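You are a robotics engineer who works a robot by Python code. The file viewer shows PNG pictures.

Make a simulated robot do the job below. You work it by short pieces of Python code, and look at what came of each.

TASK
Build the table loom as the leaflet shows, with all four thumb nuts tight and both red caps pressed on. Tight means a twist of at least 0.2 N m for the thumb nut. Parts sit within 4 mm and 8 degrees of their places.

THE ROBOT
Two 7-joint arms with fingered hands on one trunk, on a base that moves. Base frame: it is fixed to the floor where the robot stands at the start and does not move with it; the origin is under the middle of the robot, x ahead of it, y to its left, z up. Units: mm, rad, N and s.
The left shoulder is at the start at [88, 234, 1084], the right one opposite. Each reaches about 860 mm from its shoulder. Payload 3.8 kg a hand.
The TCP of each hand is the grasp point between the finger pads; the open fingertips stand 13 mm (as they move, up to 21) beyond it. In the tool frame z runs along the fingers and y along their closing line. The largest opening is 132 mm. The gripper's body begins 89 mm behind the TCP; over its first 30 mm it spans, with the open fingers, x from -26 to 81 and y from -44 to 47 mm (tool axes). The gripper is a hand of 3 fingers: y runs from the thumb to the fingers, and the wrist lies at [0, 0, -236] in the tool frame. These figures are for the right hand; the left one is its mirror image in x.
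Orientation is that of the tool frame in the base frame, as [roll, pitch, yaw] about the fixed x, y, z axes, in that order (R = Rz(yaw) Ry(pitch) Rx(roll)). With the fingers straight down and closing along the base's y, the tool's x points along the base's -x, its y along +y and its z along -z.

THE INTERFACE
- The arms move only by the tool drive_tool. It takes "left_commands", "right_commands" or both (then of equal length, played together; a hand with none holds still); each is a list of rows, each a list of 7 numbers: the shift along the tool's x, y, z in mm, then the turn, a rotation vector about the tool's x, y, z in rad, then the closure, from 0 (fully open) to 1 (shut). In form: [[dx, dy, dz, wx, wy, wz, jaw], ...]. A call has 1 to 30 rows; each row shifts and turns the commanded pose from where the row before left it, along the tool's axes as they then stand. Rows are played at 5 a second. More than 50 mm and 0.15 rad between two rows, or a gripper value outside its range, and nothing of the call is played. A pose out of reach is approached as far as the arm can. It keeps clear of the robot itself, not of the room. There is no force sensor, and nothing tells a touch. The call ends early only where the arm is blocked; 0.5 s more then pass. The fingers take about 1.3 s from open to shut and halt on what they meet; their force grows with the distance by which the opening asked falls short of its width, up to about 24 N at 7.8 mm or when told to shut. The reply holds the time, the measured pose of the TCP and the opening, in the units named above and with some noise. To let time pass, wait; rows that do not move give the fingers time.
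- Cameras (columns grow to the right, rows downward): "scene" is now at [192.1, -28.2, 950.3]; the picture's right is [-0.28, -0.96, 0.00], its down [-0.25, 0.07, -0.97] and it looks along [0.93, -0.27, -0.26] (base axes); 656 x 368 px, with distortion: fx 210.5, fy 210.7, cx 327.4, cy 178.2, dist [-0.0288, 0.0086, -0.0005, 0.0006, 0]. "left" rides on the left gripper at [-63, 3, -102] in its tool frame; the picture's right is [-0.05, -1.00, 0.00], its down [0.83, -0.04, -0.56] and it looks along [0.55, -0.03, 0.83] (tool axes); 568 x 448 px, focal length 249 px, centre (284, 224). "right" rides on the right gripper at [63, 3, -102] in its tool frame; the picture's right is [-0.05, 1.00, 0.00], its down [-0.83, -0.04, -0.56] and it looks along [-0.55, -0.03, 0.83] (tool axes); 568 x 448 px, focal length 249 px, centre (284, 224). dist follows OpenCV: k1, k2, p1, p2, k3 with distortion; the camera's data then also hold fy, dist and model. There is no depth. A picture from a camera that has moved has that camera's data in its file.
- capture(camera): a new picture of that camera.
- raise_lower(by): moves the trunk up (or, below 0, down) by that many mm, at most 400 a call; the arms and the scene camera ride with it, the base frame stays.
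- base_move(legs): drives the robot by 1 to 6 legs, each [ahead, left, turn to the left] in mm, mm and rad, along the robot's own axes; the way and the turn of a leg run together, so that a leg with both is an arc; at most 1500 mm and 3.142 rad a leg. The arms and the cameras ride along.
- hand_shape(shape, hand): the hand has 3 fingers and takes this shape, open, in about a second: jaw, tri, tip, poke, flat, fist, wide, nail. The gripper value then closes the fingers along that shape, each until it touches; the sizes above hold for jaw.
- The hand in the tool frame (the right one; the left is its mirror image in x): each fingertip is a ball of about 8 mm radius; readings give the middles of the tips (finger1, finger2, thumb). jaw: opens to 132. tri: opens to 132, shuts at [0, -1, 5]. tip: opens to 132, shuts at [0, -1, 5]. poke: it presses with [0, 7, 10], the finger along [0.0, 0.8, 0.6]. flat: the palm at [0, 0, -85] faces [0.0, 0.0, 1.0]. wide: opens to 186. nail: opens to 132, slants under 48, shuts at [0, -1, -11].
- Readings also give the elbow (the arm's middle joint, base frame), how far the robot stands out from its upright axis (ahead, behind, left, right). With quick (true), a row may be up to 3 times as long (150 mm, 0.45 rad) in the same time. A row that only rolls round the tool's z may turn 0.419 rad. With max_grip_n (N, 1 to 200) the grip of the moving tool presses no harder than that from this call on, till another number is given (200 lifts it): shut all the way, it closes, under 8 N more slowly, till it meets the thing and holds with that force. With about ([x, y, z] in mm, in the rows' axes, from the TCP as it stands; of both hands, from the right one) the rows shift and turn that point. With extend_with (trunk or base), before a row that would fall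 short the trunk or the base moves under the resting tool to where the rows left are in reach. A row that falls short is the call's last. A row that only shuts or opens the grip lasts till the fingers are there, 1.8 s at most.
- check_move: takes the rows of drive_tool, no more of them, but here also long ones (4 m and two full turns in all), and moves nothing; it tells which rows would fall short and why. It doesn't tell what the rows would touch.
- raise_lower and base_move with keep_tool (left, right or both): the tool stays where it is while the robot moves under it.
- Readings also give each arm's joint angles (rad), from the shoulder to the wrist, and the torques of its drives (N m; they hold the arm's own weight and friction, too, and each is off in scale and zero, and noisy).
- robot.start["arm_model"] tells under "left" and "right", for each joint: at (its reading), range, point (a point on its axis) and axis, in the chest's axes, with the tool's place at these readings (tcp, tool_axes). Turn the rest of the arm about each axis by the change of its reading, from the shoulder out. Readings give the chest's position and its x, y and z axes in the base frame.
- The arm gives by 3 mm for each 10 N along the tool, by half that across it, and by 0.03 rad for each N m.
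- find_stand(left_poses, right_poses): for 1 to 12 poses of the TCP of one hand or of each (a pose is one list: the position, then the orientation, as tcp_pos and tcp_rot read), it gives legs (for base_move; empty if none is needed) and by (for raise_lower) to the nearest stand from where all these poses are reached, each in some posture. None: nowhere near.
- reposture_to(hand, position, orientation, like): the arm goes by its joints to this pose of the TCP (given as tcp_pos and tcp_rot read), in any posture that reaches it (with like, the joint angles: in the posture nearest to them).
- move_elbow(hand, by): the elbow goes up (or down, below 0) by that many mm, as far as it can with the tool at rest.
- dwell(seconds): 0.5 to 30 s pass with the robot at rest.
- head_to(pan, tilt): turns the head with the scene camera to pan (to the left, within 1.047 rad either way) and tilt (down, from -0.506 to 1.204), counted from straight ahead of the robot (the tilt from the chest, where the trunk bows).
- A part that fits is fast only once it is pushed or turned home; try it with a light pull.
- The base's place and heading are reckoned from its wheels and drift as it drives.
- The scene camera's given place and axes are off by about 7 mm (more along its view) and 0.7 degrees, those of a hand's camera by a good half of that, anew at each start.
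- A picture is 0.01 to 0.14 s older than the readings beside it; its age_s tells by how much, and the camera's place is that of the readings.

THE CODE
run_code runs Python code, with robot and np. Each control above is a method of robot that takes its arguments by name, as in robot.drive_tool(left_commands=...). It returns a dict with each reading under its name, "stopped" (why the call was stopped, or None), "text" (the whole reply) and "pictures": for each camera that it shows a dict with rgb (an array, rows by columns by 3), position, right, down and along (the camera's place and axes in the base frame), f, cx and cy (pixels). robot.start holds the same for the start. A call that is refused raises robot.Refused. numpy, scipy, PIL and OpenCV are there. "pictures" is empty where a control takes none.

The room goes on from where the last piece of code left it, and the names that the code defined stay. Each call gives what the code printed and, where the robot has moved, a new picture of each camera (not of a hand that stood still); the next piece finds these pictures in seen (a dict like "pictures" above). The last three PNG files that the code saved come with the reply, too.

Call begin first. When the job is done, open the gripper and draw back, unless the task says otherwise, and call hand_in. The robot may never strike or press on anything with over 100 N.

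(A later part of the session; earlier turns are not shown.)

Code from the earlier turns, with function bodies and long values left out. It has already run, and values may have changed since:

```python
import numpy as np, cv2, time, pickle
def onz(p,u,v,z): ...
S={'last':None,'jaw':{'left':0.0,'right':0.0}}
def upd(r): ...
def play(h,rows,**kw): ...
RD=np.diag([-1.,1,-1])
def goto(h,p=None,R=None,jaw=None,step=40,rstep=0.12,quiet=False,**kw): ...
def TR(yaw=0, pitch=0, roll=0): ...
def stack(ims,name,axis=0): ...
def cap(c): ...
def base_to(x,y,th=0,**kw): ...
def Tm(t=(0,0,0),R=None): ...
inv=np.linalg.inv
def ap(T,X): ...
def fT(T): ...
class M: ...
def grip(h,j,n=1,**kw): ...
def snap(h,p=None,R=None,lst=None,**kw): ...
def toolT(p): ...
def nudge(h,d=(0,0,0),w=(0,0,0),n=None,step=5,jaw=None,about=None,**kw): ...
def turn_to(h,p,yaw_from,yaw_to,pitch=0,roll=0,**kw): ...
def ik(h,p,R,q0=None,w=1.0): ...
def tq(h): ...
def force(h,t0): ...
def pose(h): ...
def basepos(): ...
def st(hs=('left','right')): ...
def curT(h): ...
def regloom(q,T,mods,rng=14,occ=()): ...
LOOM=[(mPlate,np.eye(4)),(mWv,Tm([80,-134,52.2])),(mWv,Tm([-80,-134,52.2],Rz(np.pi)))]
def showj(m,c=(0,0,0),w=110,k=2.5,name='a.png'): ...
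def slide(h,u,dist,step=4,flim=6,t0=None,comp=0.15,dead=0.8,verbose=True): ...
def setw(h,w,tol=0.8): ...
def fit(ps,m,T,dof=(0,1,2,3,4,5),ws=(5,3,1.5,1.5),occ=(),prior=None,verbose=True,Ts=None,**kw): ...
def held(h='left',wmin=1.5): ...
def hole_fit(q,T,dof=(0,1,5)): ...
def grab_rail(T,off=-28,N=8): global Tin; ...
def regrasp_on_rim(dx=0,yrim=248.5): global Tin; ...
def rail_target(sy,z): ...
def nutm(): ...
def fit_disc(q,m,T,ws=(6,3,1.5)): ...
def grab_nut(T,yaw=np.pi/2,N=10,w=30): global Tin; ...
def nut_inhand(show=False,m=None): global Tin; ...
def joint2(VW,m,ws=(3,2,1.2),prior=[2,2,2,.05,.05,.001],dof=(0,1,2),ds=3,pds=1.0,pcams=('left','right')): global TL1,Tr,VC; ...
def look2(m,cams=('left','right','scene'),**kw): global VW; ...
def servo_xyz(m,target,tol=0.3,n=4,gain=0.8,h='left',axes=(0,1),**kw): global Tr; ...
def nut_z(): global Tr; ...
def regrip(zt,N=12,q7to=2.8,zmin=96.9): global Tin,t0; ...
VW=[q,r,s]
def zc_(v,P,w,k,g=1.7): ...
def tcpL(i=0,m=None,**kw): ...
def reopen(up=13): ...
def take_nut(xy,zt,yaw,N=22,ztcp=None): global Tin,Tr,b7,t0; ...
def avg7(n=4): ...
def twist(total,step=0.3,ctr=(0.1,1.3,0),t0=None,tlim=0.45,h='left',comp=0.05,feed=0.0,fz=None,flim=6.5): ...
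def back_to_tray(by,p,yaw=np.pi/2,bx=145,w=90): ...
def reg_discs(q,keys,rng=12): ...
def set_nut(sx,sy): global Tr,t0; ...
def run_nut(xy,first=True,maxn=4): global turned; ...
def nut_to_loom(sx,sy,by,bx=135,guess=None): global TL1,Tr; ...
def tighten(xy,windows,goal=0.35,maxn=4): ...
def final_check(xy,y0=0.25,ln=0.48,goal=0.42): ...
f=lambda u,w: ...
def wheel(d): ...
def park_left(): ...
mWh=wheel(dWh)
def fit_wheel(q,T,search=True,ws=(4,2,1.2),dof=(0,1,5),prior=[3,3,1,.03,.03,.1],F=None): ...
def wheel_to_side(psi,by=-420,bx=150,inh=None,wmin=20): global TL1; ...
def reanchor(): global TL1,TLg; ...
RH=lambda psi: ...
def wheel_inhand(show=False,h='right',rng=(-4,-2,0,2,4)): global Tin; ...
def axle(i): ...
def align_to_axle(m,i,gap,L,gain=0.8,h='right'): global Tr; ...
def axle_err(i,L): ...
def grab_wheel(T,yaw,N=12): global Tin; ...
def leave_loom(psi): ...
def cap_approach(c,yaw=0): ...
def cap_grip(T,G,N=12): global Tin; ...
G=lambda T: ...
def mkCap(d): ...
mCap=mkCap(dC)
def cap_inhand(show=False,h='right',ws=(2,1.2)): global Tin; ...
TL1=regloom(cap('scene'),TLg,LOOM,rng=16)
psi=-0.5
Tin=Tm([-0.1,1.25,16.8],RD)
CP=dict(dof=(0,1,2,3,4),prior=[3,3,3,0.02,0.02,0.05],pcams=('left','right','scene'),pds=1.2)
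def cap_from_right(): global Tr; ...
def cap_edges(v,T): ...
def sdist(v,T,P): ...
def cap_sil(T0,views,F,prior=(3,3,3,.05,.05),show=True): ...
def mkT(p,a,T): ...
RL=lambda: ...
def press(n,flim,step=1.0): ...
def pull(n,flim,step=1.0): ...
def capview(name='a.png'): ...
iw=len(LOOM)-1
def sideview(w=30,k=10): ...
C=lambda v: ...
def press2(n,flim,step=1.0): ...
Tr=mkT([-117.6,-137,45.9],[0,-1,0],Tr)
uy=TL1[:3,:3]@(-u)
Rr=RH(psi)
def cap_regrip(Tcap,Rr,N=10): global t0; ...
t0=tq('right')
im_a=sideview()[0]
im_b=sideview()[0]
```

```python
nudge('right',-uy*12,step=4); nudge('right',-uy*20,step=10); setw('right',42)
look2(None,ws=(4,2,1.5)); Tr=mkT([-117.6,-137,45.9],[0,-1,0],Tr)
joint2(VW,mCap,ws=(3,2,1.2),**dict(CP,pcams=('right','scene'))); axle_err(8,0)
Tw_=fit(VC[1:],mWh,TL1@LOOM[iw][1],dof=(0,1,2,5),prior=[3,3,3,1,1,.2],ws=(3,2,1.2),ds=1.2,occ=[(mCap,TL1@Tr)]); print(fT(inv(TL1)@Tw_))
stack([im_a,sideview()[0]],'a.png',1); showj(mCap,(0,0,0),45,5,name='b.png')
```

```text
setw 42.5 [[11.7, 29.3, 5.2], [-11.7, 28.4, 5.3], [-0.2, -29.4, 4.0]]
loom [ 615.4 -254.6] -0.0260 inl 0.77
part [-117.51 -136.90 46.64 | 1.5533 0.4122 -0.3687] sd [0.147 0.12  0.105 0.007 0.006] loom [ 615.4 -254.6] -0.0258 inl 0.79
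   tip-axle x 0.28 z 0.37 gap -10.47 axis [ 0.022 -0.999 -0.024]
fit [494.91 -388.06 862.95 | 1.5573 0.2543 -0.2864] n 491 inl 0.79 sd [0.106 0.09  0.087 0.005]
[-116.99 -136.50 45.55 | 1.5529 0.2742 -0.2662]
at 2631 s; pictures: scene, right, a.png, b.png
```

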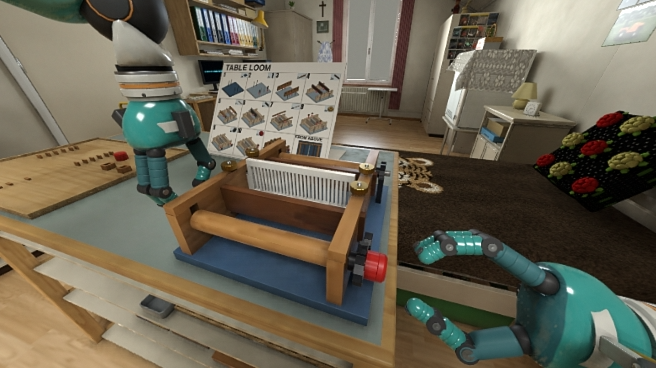

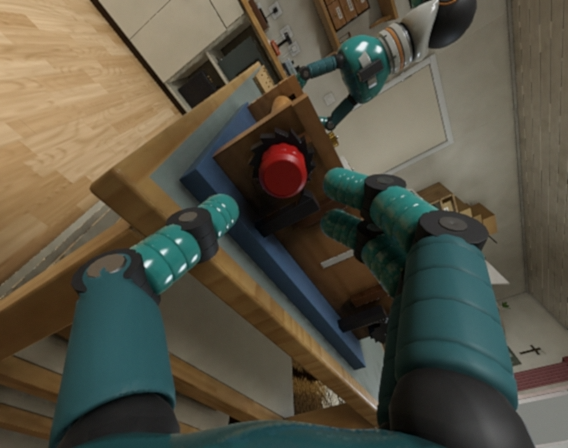

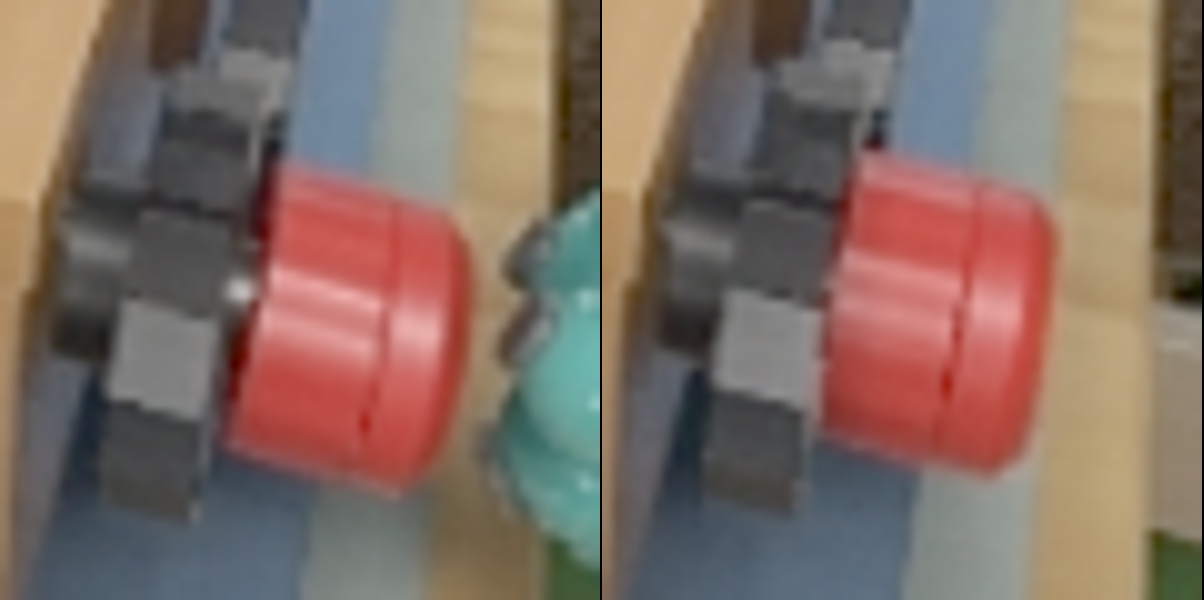

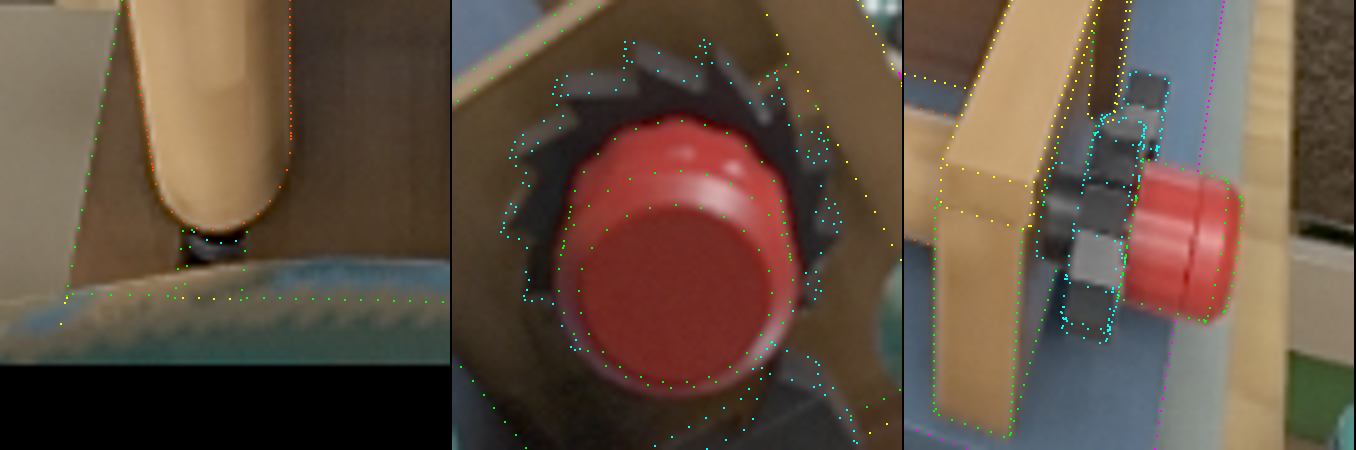

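```python
Tcap1=mkT([-117.5,-136.9,46.0],[0,-1,0],Tr)
nudge('left',uy*7,step=2); tl0=tq('left')
def cap_regrip(Tcap,Rr,w=19):
    global t0
    want=np.array([0,1.3,19.5]); p=ap(TL1,Tcap[:3,3])-Rr@want
    goto('right',p-uy*26,Rr,step=8,quiet=True)
    look2(None,ws=(3,1.5)); C=lambda v:Tm(v['position'],np.c_[v['right'],v['down'],v['along']])
    Tt=inv(TL1)@C(VC[1])@inv(C(VW[1]))@toolT(VW[1]); e=ap(inv(Tt),Tcap[:3,3])-want; print('err in tool',e.round(1))
    nudge('right',Rr@[e[0],e[1],0],n=1); t0=tq('right'); slide('right',uy,e[2],step=4,flim=4,t0=t0,comp=0); t0=tq('right')
    grip('right',1-w/132,n=2,max_grip_n=8); print(force('right',t0).round(1))
cap_regrip(Tcap1,Rr)
ims=[sideview()[0]]; pull(4,2.6); ims.append(sideview()[0]); stack(ims,'a.png',1)
```

```text
loom [ 615.2 -254.3] -0.0273 inl 0.77
err in tool [ 1.7  1.3 27. ]
slide 4:1.3[-0.4, 0.0, -0.1] 8:1.5[-0.8, 0.0, -0.2] 12:1.9[-0.8, 0.0, -0.0] 16:1.8[-0.7, 0.0, 0.2] 20:2.4[-0.8, 0.0, 0.0] 24:2.6[-1.0, 0.0, 0.0] 27:2.8[-0.9, 0.0, 0.1] moved [ 1.8 29.1 -0.1]
grip right 0.8560606060606061 w 25.6 [[12.2, 19.6, 4.4], [-12.8, 20.7, 4.7], [-0.2, -20.5, 2.6]] 
[ 0.8 -0.   0.8 -0.  -0.   0. ]
0 y -157.8 right -1.9 (0.5 0.3) left -0.6 w 24.6
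1 y -157.4 right -1.0 (-0.0 -0.0) left -0.6 w 24.5
2 y -157.5 right -3.5 (0.4 -0.2) left -0.6 w 24.5
at 2640 s; pictures: scene, right, left, a.png
```

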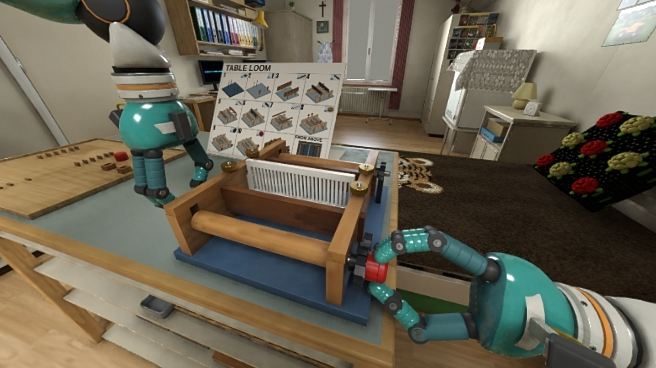

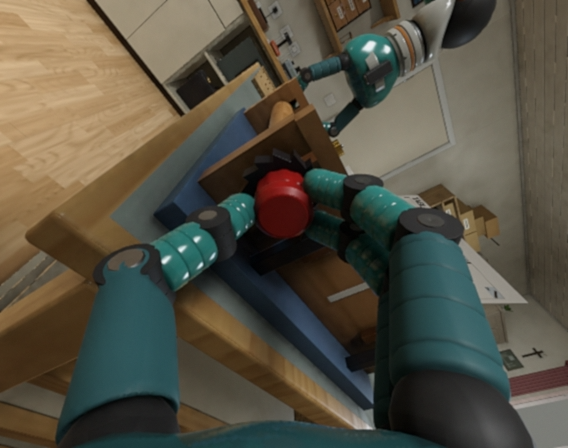

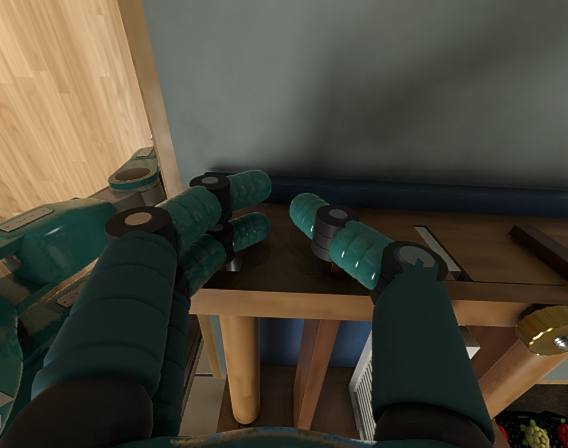

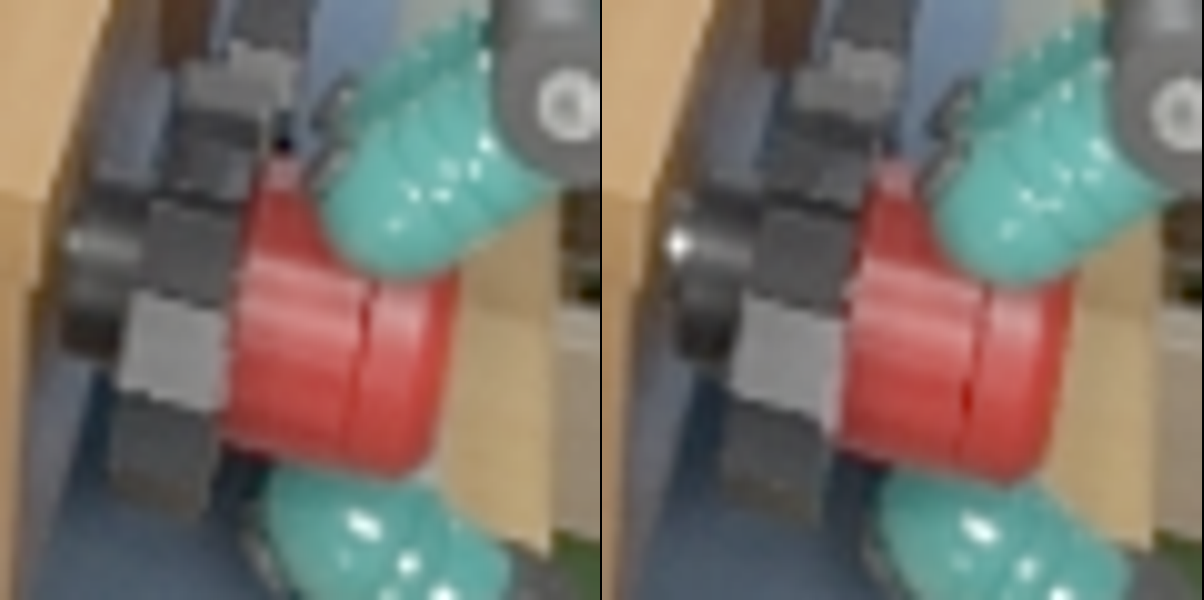

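```python
nudge('right',uy*2,n=1); play('right',[[0,0,0,0,0,0,1-44/132]]*4)
nudge('right',-uy*32,step=8)
nudge('left',uy*15,step=8)
look2(None,ws=(4,2,1.5)); Tr=mkT([-117.6,-137.5,45.9],[0,-1,0],Tr)
joint2(VW,mCap,ws=(3,2,1.2),**dict(CP,pcams=('right','scene'))); axle_err(8,0)
Tw_=fit(VC[1:],mWh,TL1@LOOM[iw][1],dof=(0,1,2,5),prior=[3,3,3,1,1,.2],ws=(3,2,1.2),ds=1.2,occ=[(mCap,TL1@Tr)]); print(fT(inv(TL1)@Tw_))
LOOM[iw]=(mWh,inv(TL1)@Tw_); LOOM.append((mCap,mkT(Tr[:3,3],[0,-1,0],Tr))); TLg=TL1.copy()
stack([sideview()[0]],'a.png',1)
```

```text
loom [ 615.5 -254.3] -0.0268 inl 0.76
part [-117.80 -138.41 46.53 | 1.5419 0.4118 -0.3680] sd [0.151 0.124 0.108 0.006 0.006] loom [ 615.5 -254.3] -0.0266 inl 0.79
   tip-axle x -0.01 z 0.25 gap -8.96 axis [ 0.025 -1.    -0.013]
fit [494.63 -388.90 862.98 | 1.5571 0.2568 -0.2900] n 476 inl 0.82 sd [0.122 0.108 0.089 0.006]
[-117.30 -137.78 45.58 | 1.5525 0.2772 -0.2692]
at 2645 s; pictures: scene, right, left, a.png
```

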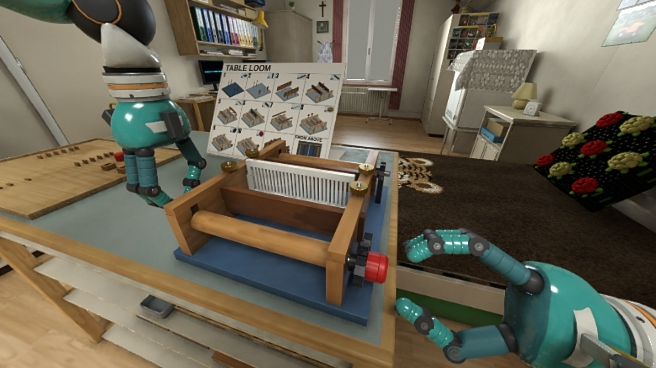

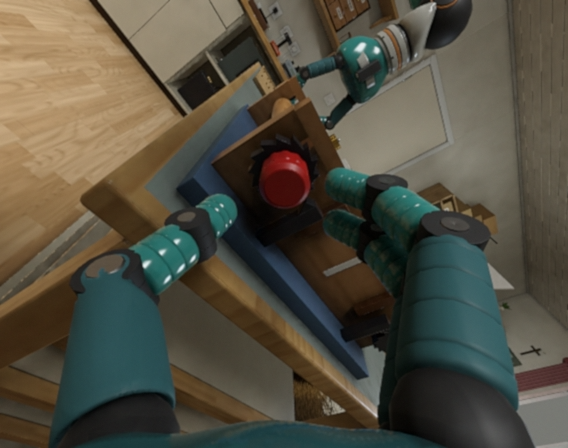

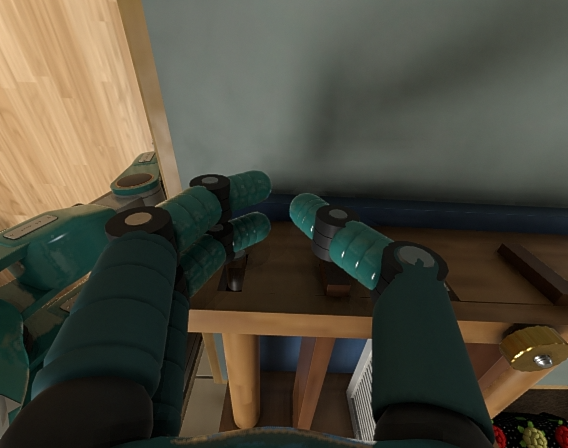

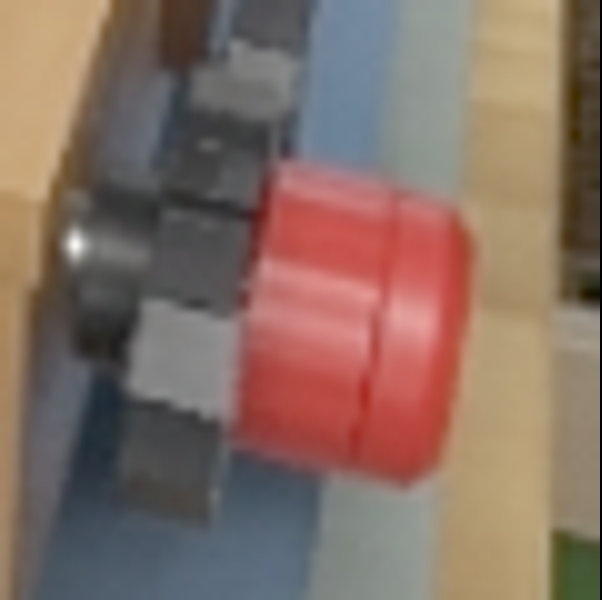

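```python
nudge('left',(0,10,130),step=25); setw('left',120); park_left()
nudge('right',(0,-30,0),step=15); p=pose('right')[0]
goto('right',[p[0]+20,-480,1010],RH(psi),step=30,quiet=True)
b=basepos()[0]
goto('right',[b[0]+430,b[1]-150,1020],TR(0.0),step=30,quiet=True)
upd(robot.head_to(pan=-0.2,tilt=0.5))
base_to(140,500)
q=snap('right',[665,364,930],TR(0)); st()
```

```text
setw 120.8 [[-11.7, 69.3, 5.0], [11.7, 69.4, 4.8], [0.0, -69.9, 4.5]]
base (array([149.727, 495.922]), np.float64(-0.0184334831871103)) 
left [ 493.8  716.2 1080.1] x [-0.027 -0.98   0.195] z [-0.003 -0.195 -0.981] w 120.8 jaw q [1.707, 1.555, -1.25, 2.185, -1.105, 1.421, 1.002] elb [ 320. 1005. 1296.]
right [665.5 364.7 930.3] x [-1.    -0.004 -0.002] z [ 0.002 -0.003 -1.   ] w 44.6 jaw q [1.405, 0.705, -1.084, 1.412, 1.414, -1.637, -0.63] elb [ 469.  140. 1149.]
t 2668.1 base [149.7 495.8] -0.018 trunk [-481.0, 1.0]
at 2668 s; pictures: scene, right, left
```

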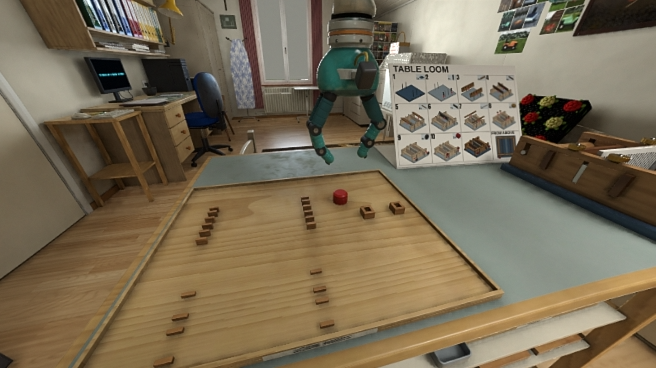

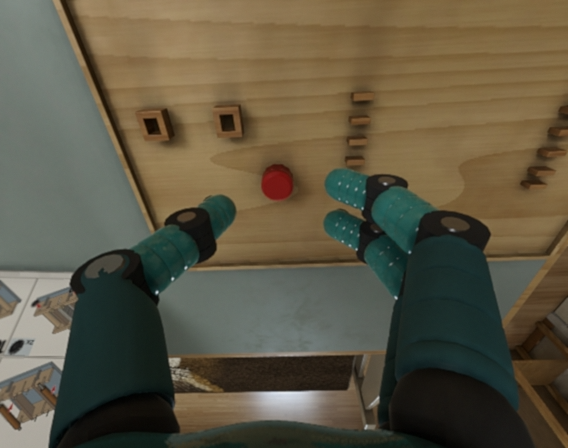

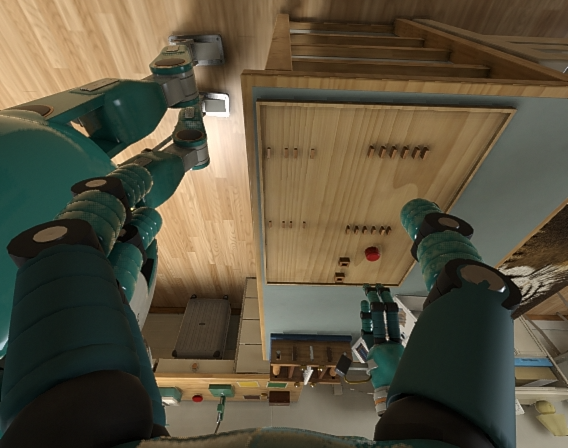

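```python
c1=onz(q,277,184,827); print(c1)
Tc,G=cap_approach(c1)
```

```text
[698.151 359.588 827.   ]
setw 46.1 [[12.6, 29.7, 4.9], [-12.5, 31.2, 4.6], [0.0, -31.7, 3.4]]
fit [701.72 359.28 805.40 | 0.0000 0.0000 0.0000] n 214 inl 0.83 sd [0.085 0.065]
fit [701.70 359.88 805.40 | 0.0000 0.0000 0.0000] n 207 inl 0.80 sd [0.08  0.067]
[1.77 0.53 0.51 | 0.0016 0.0034 0.0025]
at 2672 s; pictures: scene, right, a.png
```

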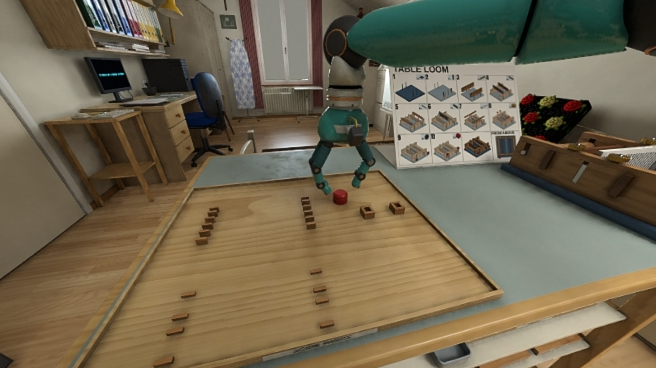

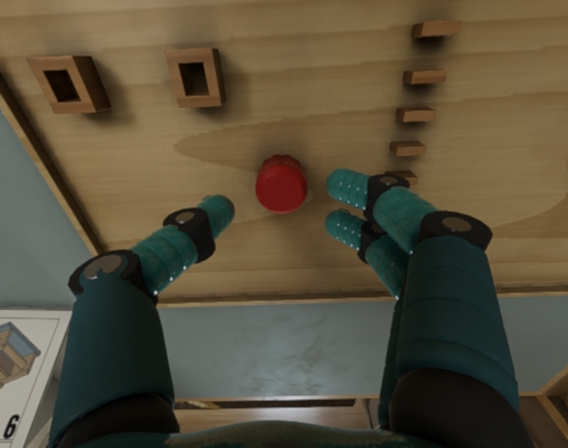

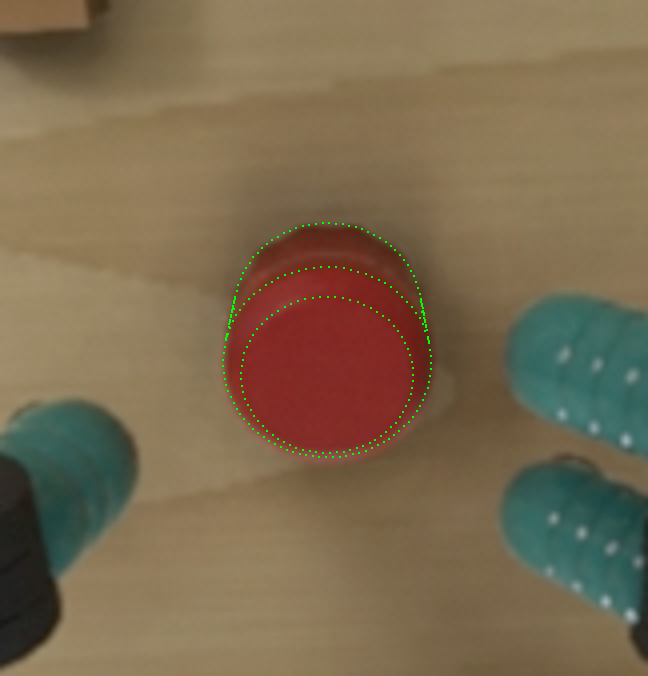

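```python
G=lambda T:Tm(T[:3,3]-TR(0)@[0,1.2,0]+[0,0,19.0],TR(0))
def cap_grip(T,G,N=12):
    global Tin
    h='right'; t0=tq(h); nudge(h,(0,0,-7),step=4); slide(h,(0,0,-1),18,step=3,flim=3.5,t0=t0,comp=0)
    q=snap(h); T=fit(q,mCap,T,dof=(0,1),prior=[4,4,1,1,1,1],ws=(3,1.5),ds=1); e=inv(toolT(q))@G(T); print(fT(e),ap(toolT(q),q['tips'])[:,2])
    if np.linalg.norm(e[:3,3])>0.9: nudge(h,toolT(q)[:3,:3]@e[:3,3],n=1)
    grip(h,1.0,n=1,max_grip_n=N); print(force(h,t0).round(1))
    Tin=inv(curT(h))@T; print(fT(Tin)); Tin=Tm([0,1.25,Tin[2,3]],RD)
    nudge(h,(0,0,15),step=4); held(h,15); print(force(h,t0).round(1))
    cap_inhand(True)
cap_grip(Tc,G)
```

```text
slide 3:-0.1[-0.5, -0.8, 0.0] 6:-0.3[-0.3, -0.8, 0.0] 9:-0.4[-0.4, -0.7, 0.0] 12:0.6[-0.6, -1.1, 0.0] 15:-0.0[-0.5, -0.7, 0.0] 18:1.0[-0.4, -1.4, 0.0] moved [  0.1   1.3 -16.8]
fit [701.84 359.78 805.40 | 0.0000 0.0000 0.0000] n 228 inl 0.76 sd [0.076 0.069]
[0.25 -1.25 -0.50 | 0.0014 0.0031 0.0025] [819.005 819.386 820.457]
grip right 1.0 w 24.0 [[12.5, 17.8, 5.4], [-12.2, 17.9, 4.9], [0.1, -22.1, 3.4]] 
[-0.4 -0.8  0.6  0.  -0.  -0. ]
[-1.03 1.20 18.21 | 0.0047 -3.1386 -0.0041]
[ 0.1 -0.3 -1.3  0.  -0.  -0. ]
t 2680.5 rim [ 0.15  0.54 17.87] axis [ 0.02   0.008 -1.   ] inl 0.79 22.4 [[12.5, 17.8, 5.4], [-10.9, 17.4, 5.2], [0.2, -20.3, 3.4]]
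at 2681 s; pictures: scene, right, b.png
```

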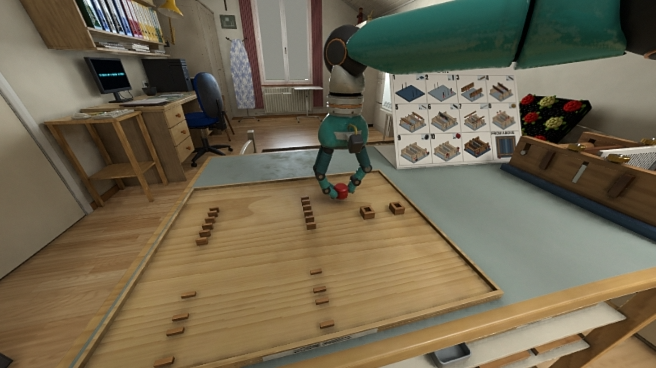

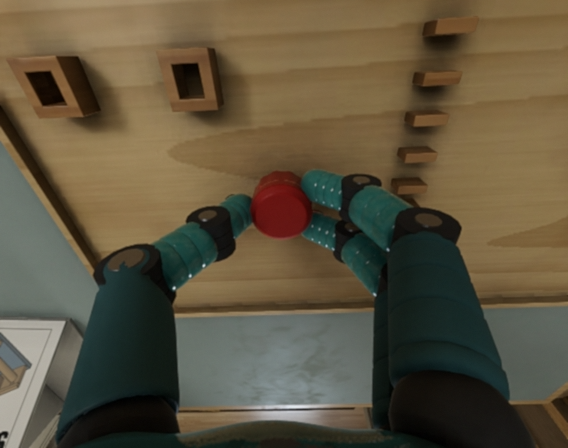

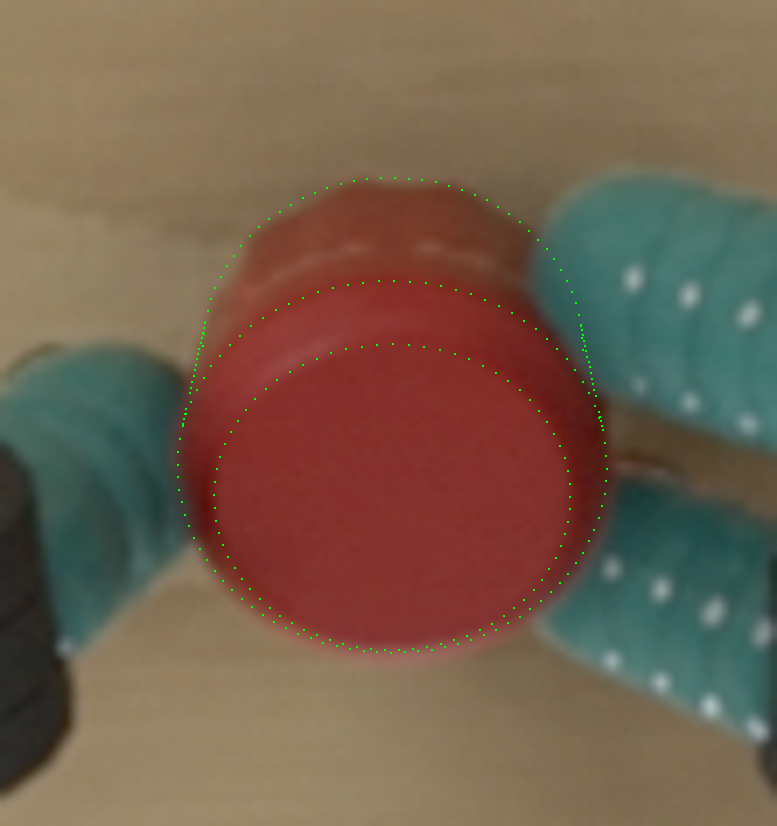

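```python
h='right'; nudge(h,(0,0,40),step=10); held(h,15)
b=basepos()[0]
goto(h,[b[0]+430,b[1]-100,930],TR(0),step=20,quiet=True); goto(h,[b[0]+420,b[1]+50,1000],TR(0.1),step=20,quiet=True); held(h,15); cap_inhand()
upd(robot.head_to(pan=0.3,tilt=0.45))
base_to(140,-437); held(h,15); cap_inhand()
TL1=regloom(cap('scene'),TLg,LOOM,rng=16); reanchor(); st()
```

```text
t 2686.4 rim [-0.01  0.65 17.39] axis [ 0.035  0.012 -0.999] inl 0.74 22.5 [[12.5, 17.8, 5.4], [-10.9, 17.4, 5.2], [0.2, -20.3, 3.4]]
base (array([ 154.377, -441.529]), np.float64(-0.0034334831871102867)) 
t 2696.8 rim [ 0.46  0.83 17.23] axis [ 0.001  0.011 -1.   ] inl 0.72 24.2 [[12.7, 18.7, 4.2], [-10.9, 17.4, 5.2], [0.2, -20.3, 3.4]]
  loom scene [617.27 -265.05 817.40 | 0.0000 0.0000 -0.0388]
base (array([ 154.595, -442.352]), np.float64(0.015410887061546863))
left [ 494.8 -208.8 1080.3] x [ 0.003 -0.981  0.194] z [ 0.004 -0.194 -0.981] w 120.8 jaw q [1.705, 1.555, -1.25, 2.185, -1.107, 1.421, 1.002] elb [ 309.   71. 1296.]
right [ 575.2 -378.1 1001.5] x [-0.991 -0.131  0.   ] z [-0.001  0.009 -1.   ] w 24.2 jaw q [1.604, 0.375, -1.061, 1.497, 1.485, -1.763, -0.267] elb [ 506. -666. 1181.]
t 2696.8 base [ 154.6 -442.4] 0.015 trunk [-481.0, 1.0]
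at 2697 s; pictures: scene, right, left
```

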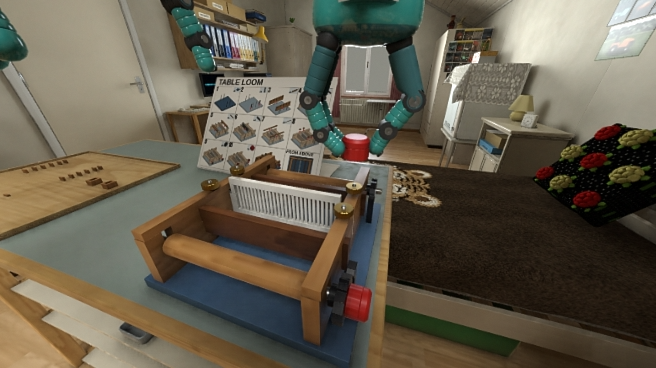

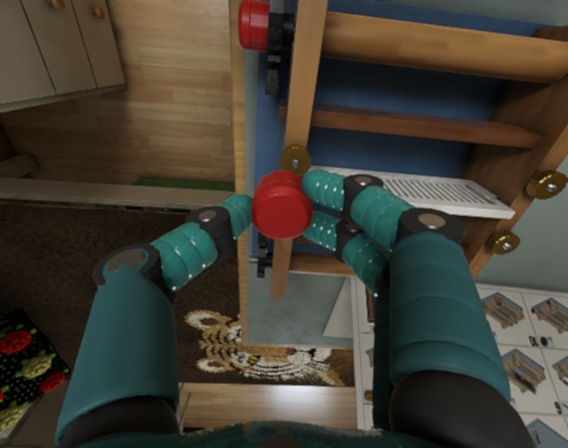

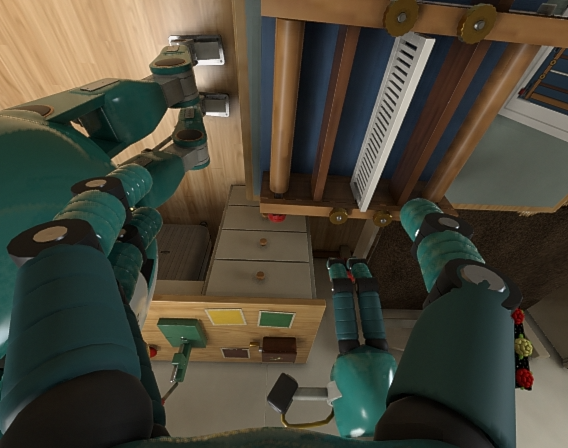

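```python
q=snap('right'); print('leaflet foot',[onz(q,u_,v_,801.5).round(0) for u_,v_ in ((352,279),(480,284),(560,288))])
psi=0.5
goto(h,[590,-400,1080],RH(psi),step=20,rstep=0.08,quiet=True); held(h,15)
upd(robot.raise_lower(by=-70)); held(h,15); st('right')
goto(h,ap(TL1,[100,-195,170]),RH(psi),step=20,quiet=True); held(h,15)
goto(h,ap(TL1,[118,-190,45.5]),RH(psi),step=15); held(h,15)
cap_inhand(); st()
```

```text
leaflet foot [array([ 822., -236.,  802.]), array([818.,  -6., 802.]), array([818., 145., 802.])]
right [ 590.4 -398.8 1010.6] x [-0.877  0.017 -0.479] z [ 0.02   1.    -0.002] w 24.2 jaw q [0.803, 0.478, -0.209, 2.03, 1.726, -1.002, -1.257] elb [ 388. -788.  849.]
t 2703.2 base [ 154.5 -442.4] 0.015 trunk [-411.0, 71.0]
goto right [ 728.5 -449.1  861.3] err [ 0.3  0.2 -1.6] [0.002 0.001 0.001] w 24.5
t 2707.6 rim [ 0.86  0.56 16.39] axis [ 0.017  0.029 -0.999] inl 0.75 24.5 [[12.7, 18.7, 4.2], [-10.9, 17.4, 5.2], [0.5, -19.8, 2.8]]
left [ 494.7 -209.4 1011.1] x [ 0.006 -0.98   0.197] z [ 0.002 -0.197 -0.98 ] w 120.8 jaw q [1.428, 1.613, -0.548, 2.323, -1.091, 1.599, 1.164] elb [ 349.   89. 1169.]
right [ 728.6 -449.   861.6] x [-0.879  0.017 -0.477] z [ 0.02   1.    -0.001] w 24.5 jaw q [0.963, 0.358, -0.103, 1.127, 1.93, -1.326, -1.979] elb [ 428. -738.  865.]
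t 2707.6 base [ 154.6 -442.4] 0.015 trunk [-411.0, 71.0]
at 2708 s; pictures: scene, right, left
```

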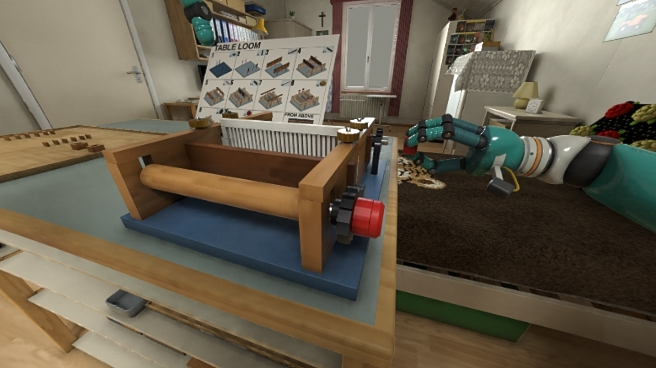

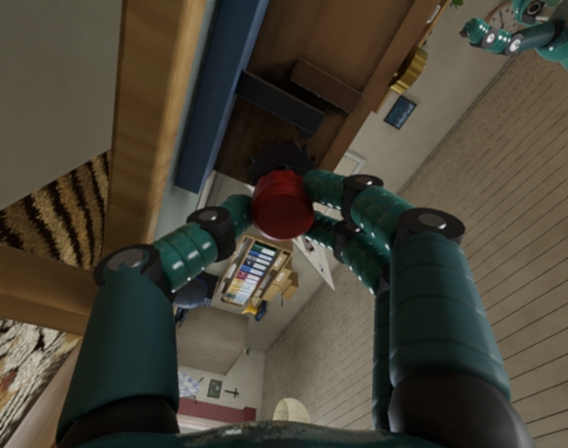

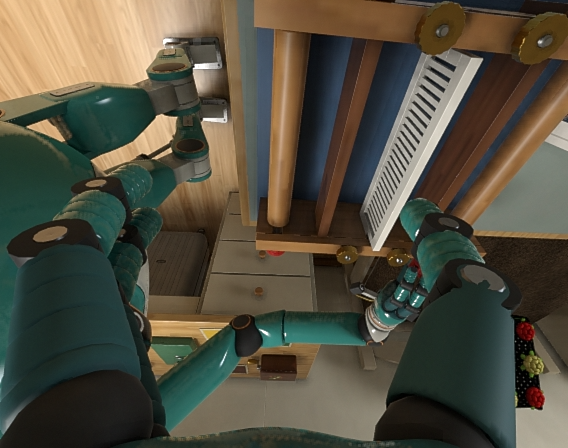

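```python
Tin=Tm([0,0.8,18.3],RD)
print(robot.start['arm_model']['left']['range'])
print(ik('left',[735,-378,975],TR(-np.pi/2),q0=np.array([1.967,0.757,-1.169,1.4,-1.482,1.738,-2.051])))
turn_to('left',[640,-300,1030],np.pi/2,-np.pi/2,step=30)
goto('left',[730,-378,975],TR(-np.pi/2),step=20)
look2(None,ws=(5,3,1.5)); cap_from_right(); axle_err(7,0)
joint2(VW,mCap,ws=(2.5,1.2),**dict(CP,pcams=('left','right'))); axle_err(7,0); showj(mCap,(0,0,-8),50,4.5); st()
```

```text
[[-1.15192, 2.96706], [-0.40143, 2.56563], [-2.56563, 2.56563], [0.03491, 2.51327], [-2.86234, 2.86234], [-2.00713, 2.00713], [-3.00197, 3.00197]]
(array([ 1.99,  0.68, -1.19,  1.21, -1.51,  1.73, -2.18]), 0.0)
goto left [ 730.1 -379.5  974.4] err [ 0.1 -1.5 -0.6] [-0.002 -0.001 -0.001] w 120.8
loom [ 614.7 -256.2] -0.0208 inl 0.74
   tip-axle x -0.71 z -1.87 gap 24.83 axis [ 0.002 -1.     0.003]
part [115.92 -175.26 43.19 | 1.4921 -0.4019 0.3745] sd [0.152 0.141 0.133 0.009 0.008] loom [ 614.8 -256.2] -0.0208 inl 0.76
   tip-axle x -2.37 z -2.71 gap 28.16 axis [-0.027 -0.999  0.037]
left [ 730.  -379.1  972.8] x [ 0.001  1.    -0.003] z [ 0.003 -0.003 -1.   ] w 120.8 jaw q [2.019, 0.702, -1.241, 1.248, -1.463, 1.695, -2.154] elb [ 543. -149. 1171.]
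right [ 728.1 -448.4  861. ] x [-0.879  0.016 -0.477] z [ 0.018  1.    -0.   ] w 23.4 jaw q [0.969, 0.372, -0.119, 1.136, 1.948, -1.312, -1.976] elb [ 431. -746.  863.]
t 2716.4 base [ 154.6 -442.4] 0.015 trunk [-411.0, 71.0]
at 2716 s; pictures: scene, left, a.png
```

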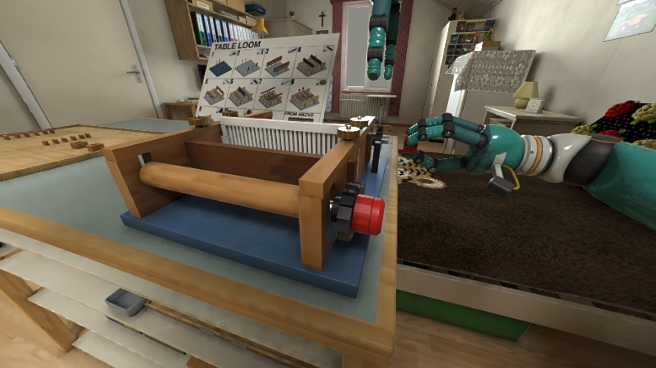

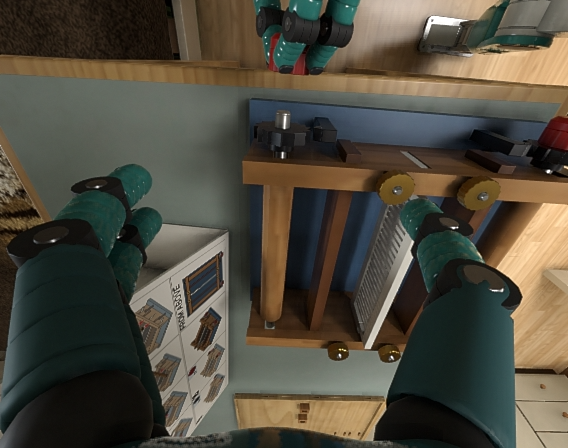

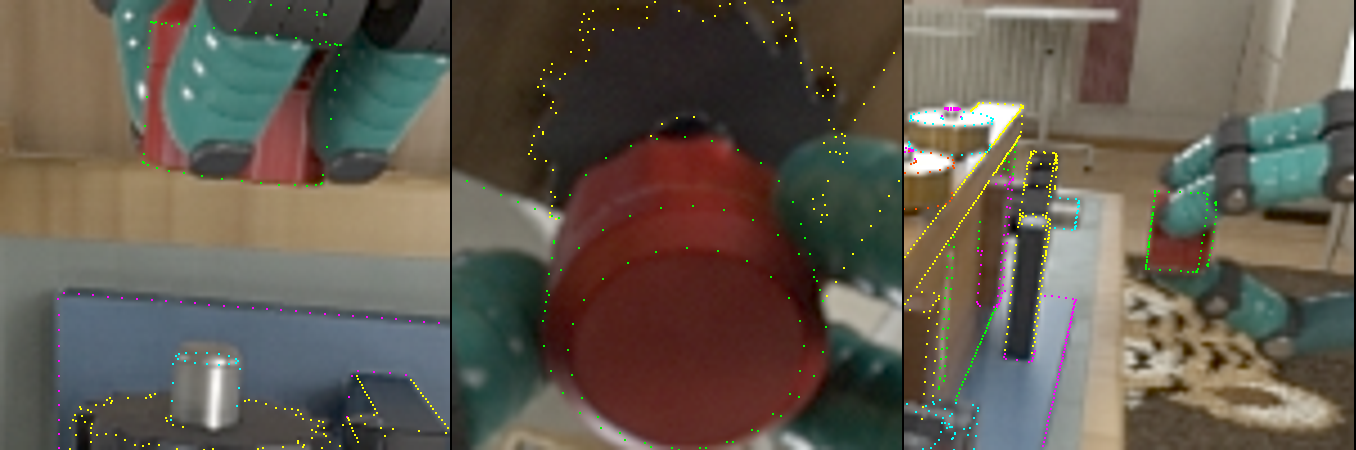

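```python
C=lambda v:Tm(v['position'],np.c_[v['right'],v['down'],v['along']])
toolL=lambda:inv(TL1)@C(VC[1])@inv(C(VW[1]))@toolT(VW[1])
Tin=inv(toolL())@Tr; print(fT(Tin),Tin[:3,2].round(3))
LOOM[7]=(LOOM[7][0],Tm([0,-1.4,0])@LOOM[7][1])
Tr=mkT(Tr[:3,3],[-0.01,-1,0.015],Tr)
align_to_axle(mCap,7,4,0,gain=0.9)
look2(None,ws=(3,1.5)); cap_from_right(); axle_err(7,0)
joint2(VW,mCap,ws=(2.5,1.2),**CP); axle_err(7,0); showj(mCap,(0,0,-2),42,5.5); print(fT(inv(toolL())@Tr)); print(VW[1]['tips'],S['last']['right_gripper_width'])
```

```text
[1.85 0.84 14.98 | 0.0000 3.1308 0.0692] [ 0.01   0.044 -0.999]
loom [ 614.8 -256.1] -0.0207 inl 0.75
   tip-axle x -1.24 z -0.10 gap 4.96 axis [-0.021 -0.999  0.025]
part [117.35 -153.36 45.78 | 1.5000 -0.4125 0.3756] sd [0.139 0.164 0.099 0.009 0.006] loom [ 614.8 -256.2] -0.0208 inl 0.78
   tip-axle x -0.89 z -0.12 gap 4.85 axis [-0.031 -0.999  0.027]
[1.53 0.65 15.03 | 0.0003 3.1223 0.0798]
[[11.4, 18.9, 4.6], [-10.9, 17.4, 5.2], [-0.3, -18.6, 2.5]] 23.4
at 2718 s; pictures: scene, right, a.png
```

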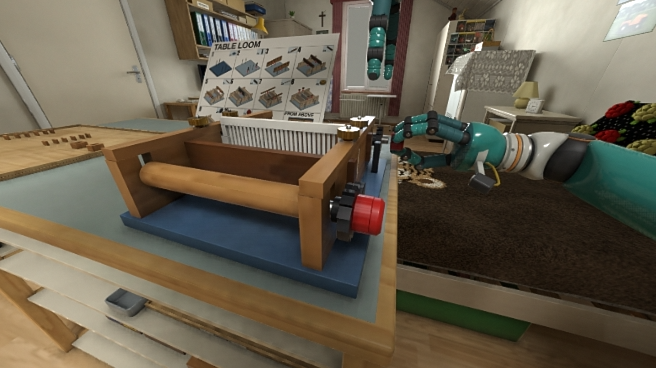

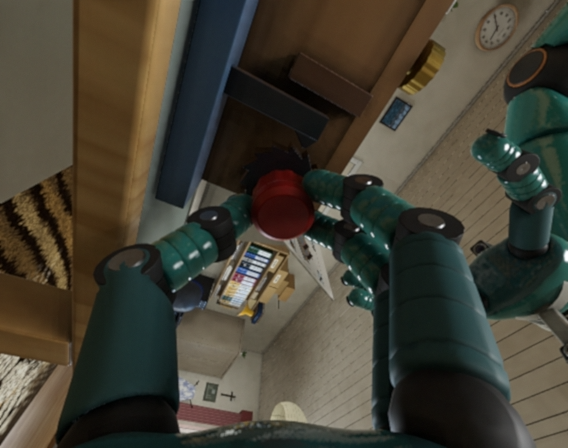

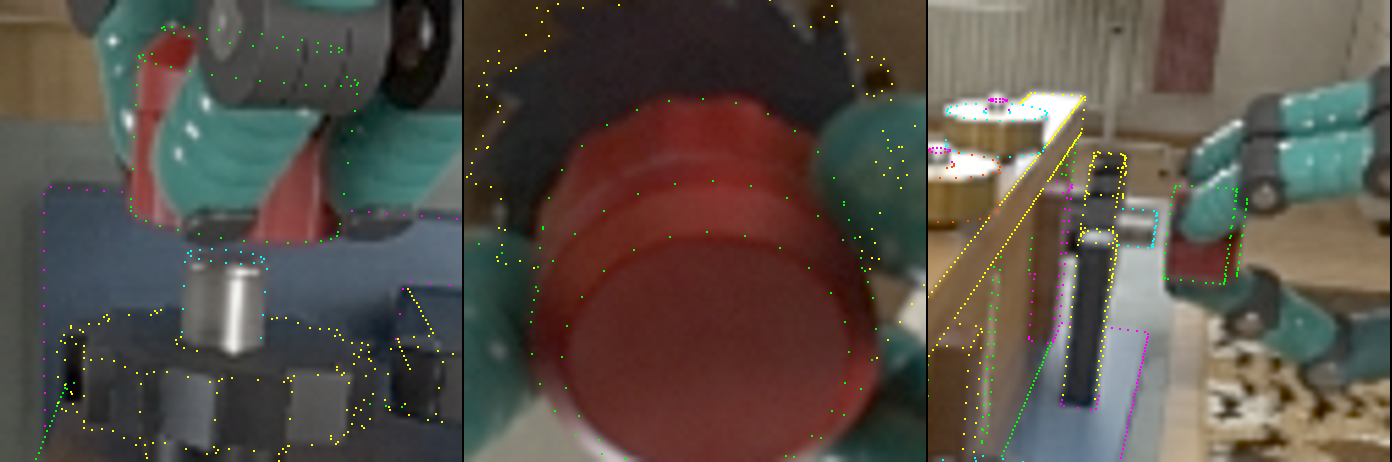

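```python
LOOM[7]=(LOOM[7][0],Tm([0.35,1.2,-0.15])@LOOM[7][1])
align_to_axle(mCap,7,3,0,gain=0.9)
look2(mCap,ws=(3,1.5),**CP); e,g=axle_err(7,0)
E,u=axle(7); uy=TL1[:3,:3]@(-u)
if np.linalg.norm(e)>0.5: nudge('right',-TL1[:3,:3]@e*0.8,n=1)
t0=tq('right'); slide('right',uy,g+10,step=1,flim=4.5,t0=t0,comp=0); st('right')
look2(None,ws=(3,1.5)); Tin=Tm([1.5,0.7,14.8],Tin[:3,:3]); cap_from_right(); axle_err(7,0)
joint2(VW,mCap,ws=(2.5,1.2),**CP); axle_err(7,0); showj(mCap,(0,0,0),42,5.5)
```

```text
part [119.02 -150.55 46.60 | 1.5454 -0.4027 0.3905] sd [0.146 0.18  0.101 0.01  0.007] loom [ 615.  -256.1] -0.0210 inl 0.75
   tip-axle x 0.43 z 0.85 gap 3.25 axis [-0.005 -1.    -0.013]
slide 1:-1.2[0.5, -0.0, -1.2] 2:0.1[-0.1, 0.0, -0.2] 3:-0.1[0.0, -0.0, -0.2] 4:0.2[0.0, -0.0, -0.7] 5:0.4[0.5, -0.0, 0.1] 6:0.3[0.5, -0.0, 0.6] 7:1.0[-0.3, 0.0, 0.3] 8:0.3[0.5, -0.0, 0.2] 9:1.0[0.5, -0.0, 0.3] 10:0.6[0.8, -0.0, 0.1] 11:0.4[-0.4, 0.0, -0.7] 12:0.3[0.1, -0.0, -0.1] 13:1.5[0.8, -0.0, 1.4] 13:1.0[1.1, -0.0, 2.0] moved [ 0.3 11.2  1.4]
right [ 731.1 -411.   862.9] x [-0.875  0.005 -0.485] z [-0.016  0.999  0.039] w 18.3 jaw q [1.033, 0.295, -0.129, 1.031, 1.948, -1.321, -2.039] elb [ 445. -714.  870.]
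t 2726.5 base [ 154.6 -442.4] 0.015 trunk [-411.0, 71.0]
loom [ 614.4 -256.2] -0.0209 inl 0.74
   tip-axle x -0.64 z 0.14 gap -9.53 axis [ 0.006 -1.    -0.004]
part [117.83 -138.04 45.92 | 1.5414 -0.4212 0.3718] sd [0.203 0.26  0.119 0.012 0.008] loom [ 614.4 -256.3] -0.0211 inl 0.77
   tip-axle x -0.73 z 0.17 gap -9.26 axis [-0.028 -0.999 -0.015]
at 2727 s; pictures: scene, right, a.png
```

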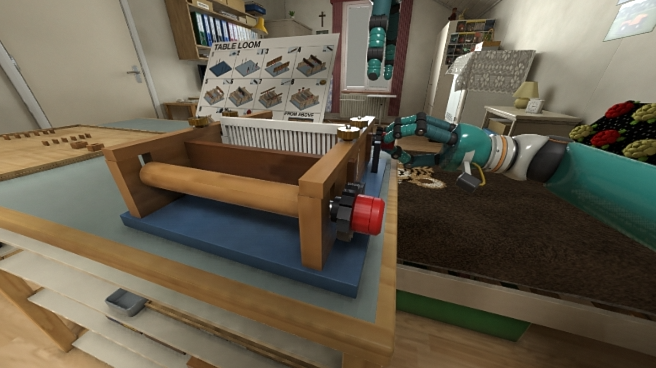

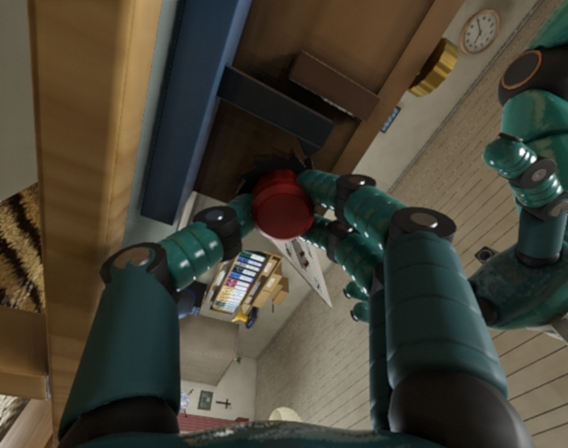

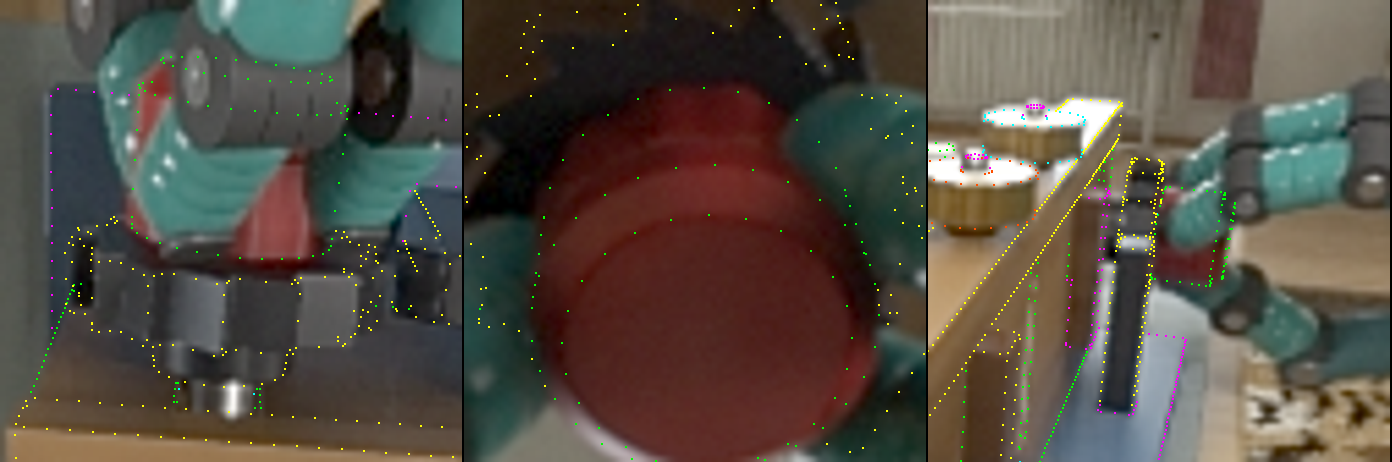

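```python
slide('right',uy,2,step=1,flim=4.0,t0=t0,comp=0)
play('right',[[0,0,0,0,0,0,1-42/132]]*4); print(force('right',t0).round(1)[:3],S['last']['right_gripper_width'])
nudge('right',-uy*30,step=10)
look2(None,ws=(3,1.5)); Tr=mkT([118.5,-138.3,45.8],[0,-1,0],Tr)
joint2(VW,mCap,ws=(3,2,1.2),**CP); axle_err(7,0); showj(mCap,(0,0,0),42,5.5); Tcap2=Tr.copy()
```

```text
slide 1:1.2[1.0, -0.0, 2.5] 2:2.2[0.6, -0.0, 2.9] moved [ 1.1  2.9 -0.7]
[-0.1  0.4 -0.7] 41.9
loom [ 614.4 -256. ] -0.0207 inl 0.73
part [117.47 -136.71 45.98 | 1.5861 -0.3992 0.3986] sd [0.145 0.129 0.072 0.005 0.006] loom [ 614.5 -256.1] -0.0209 inl 0.77
   tip-axle x -1.08 z 0.23 gap -10.60 axis [ 0.013 -0.999 -0.05 ]
at 2731 s; pictures: scene, right, a.png
```

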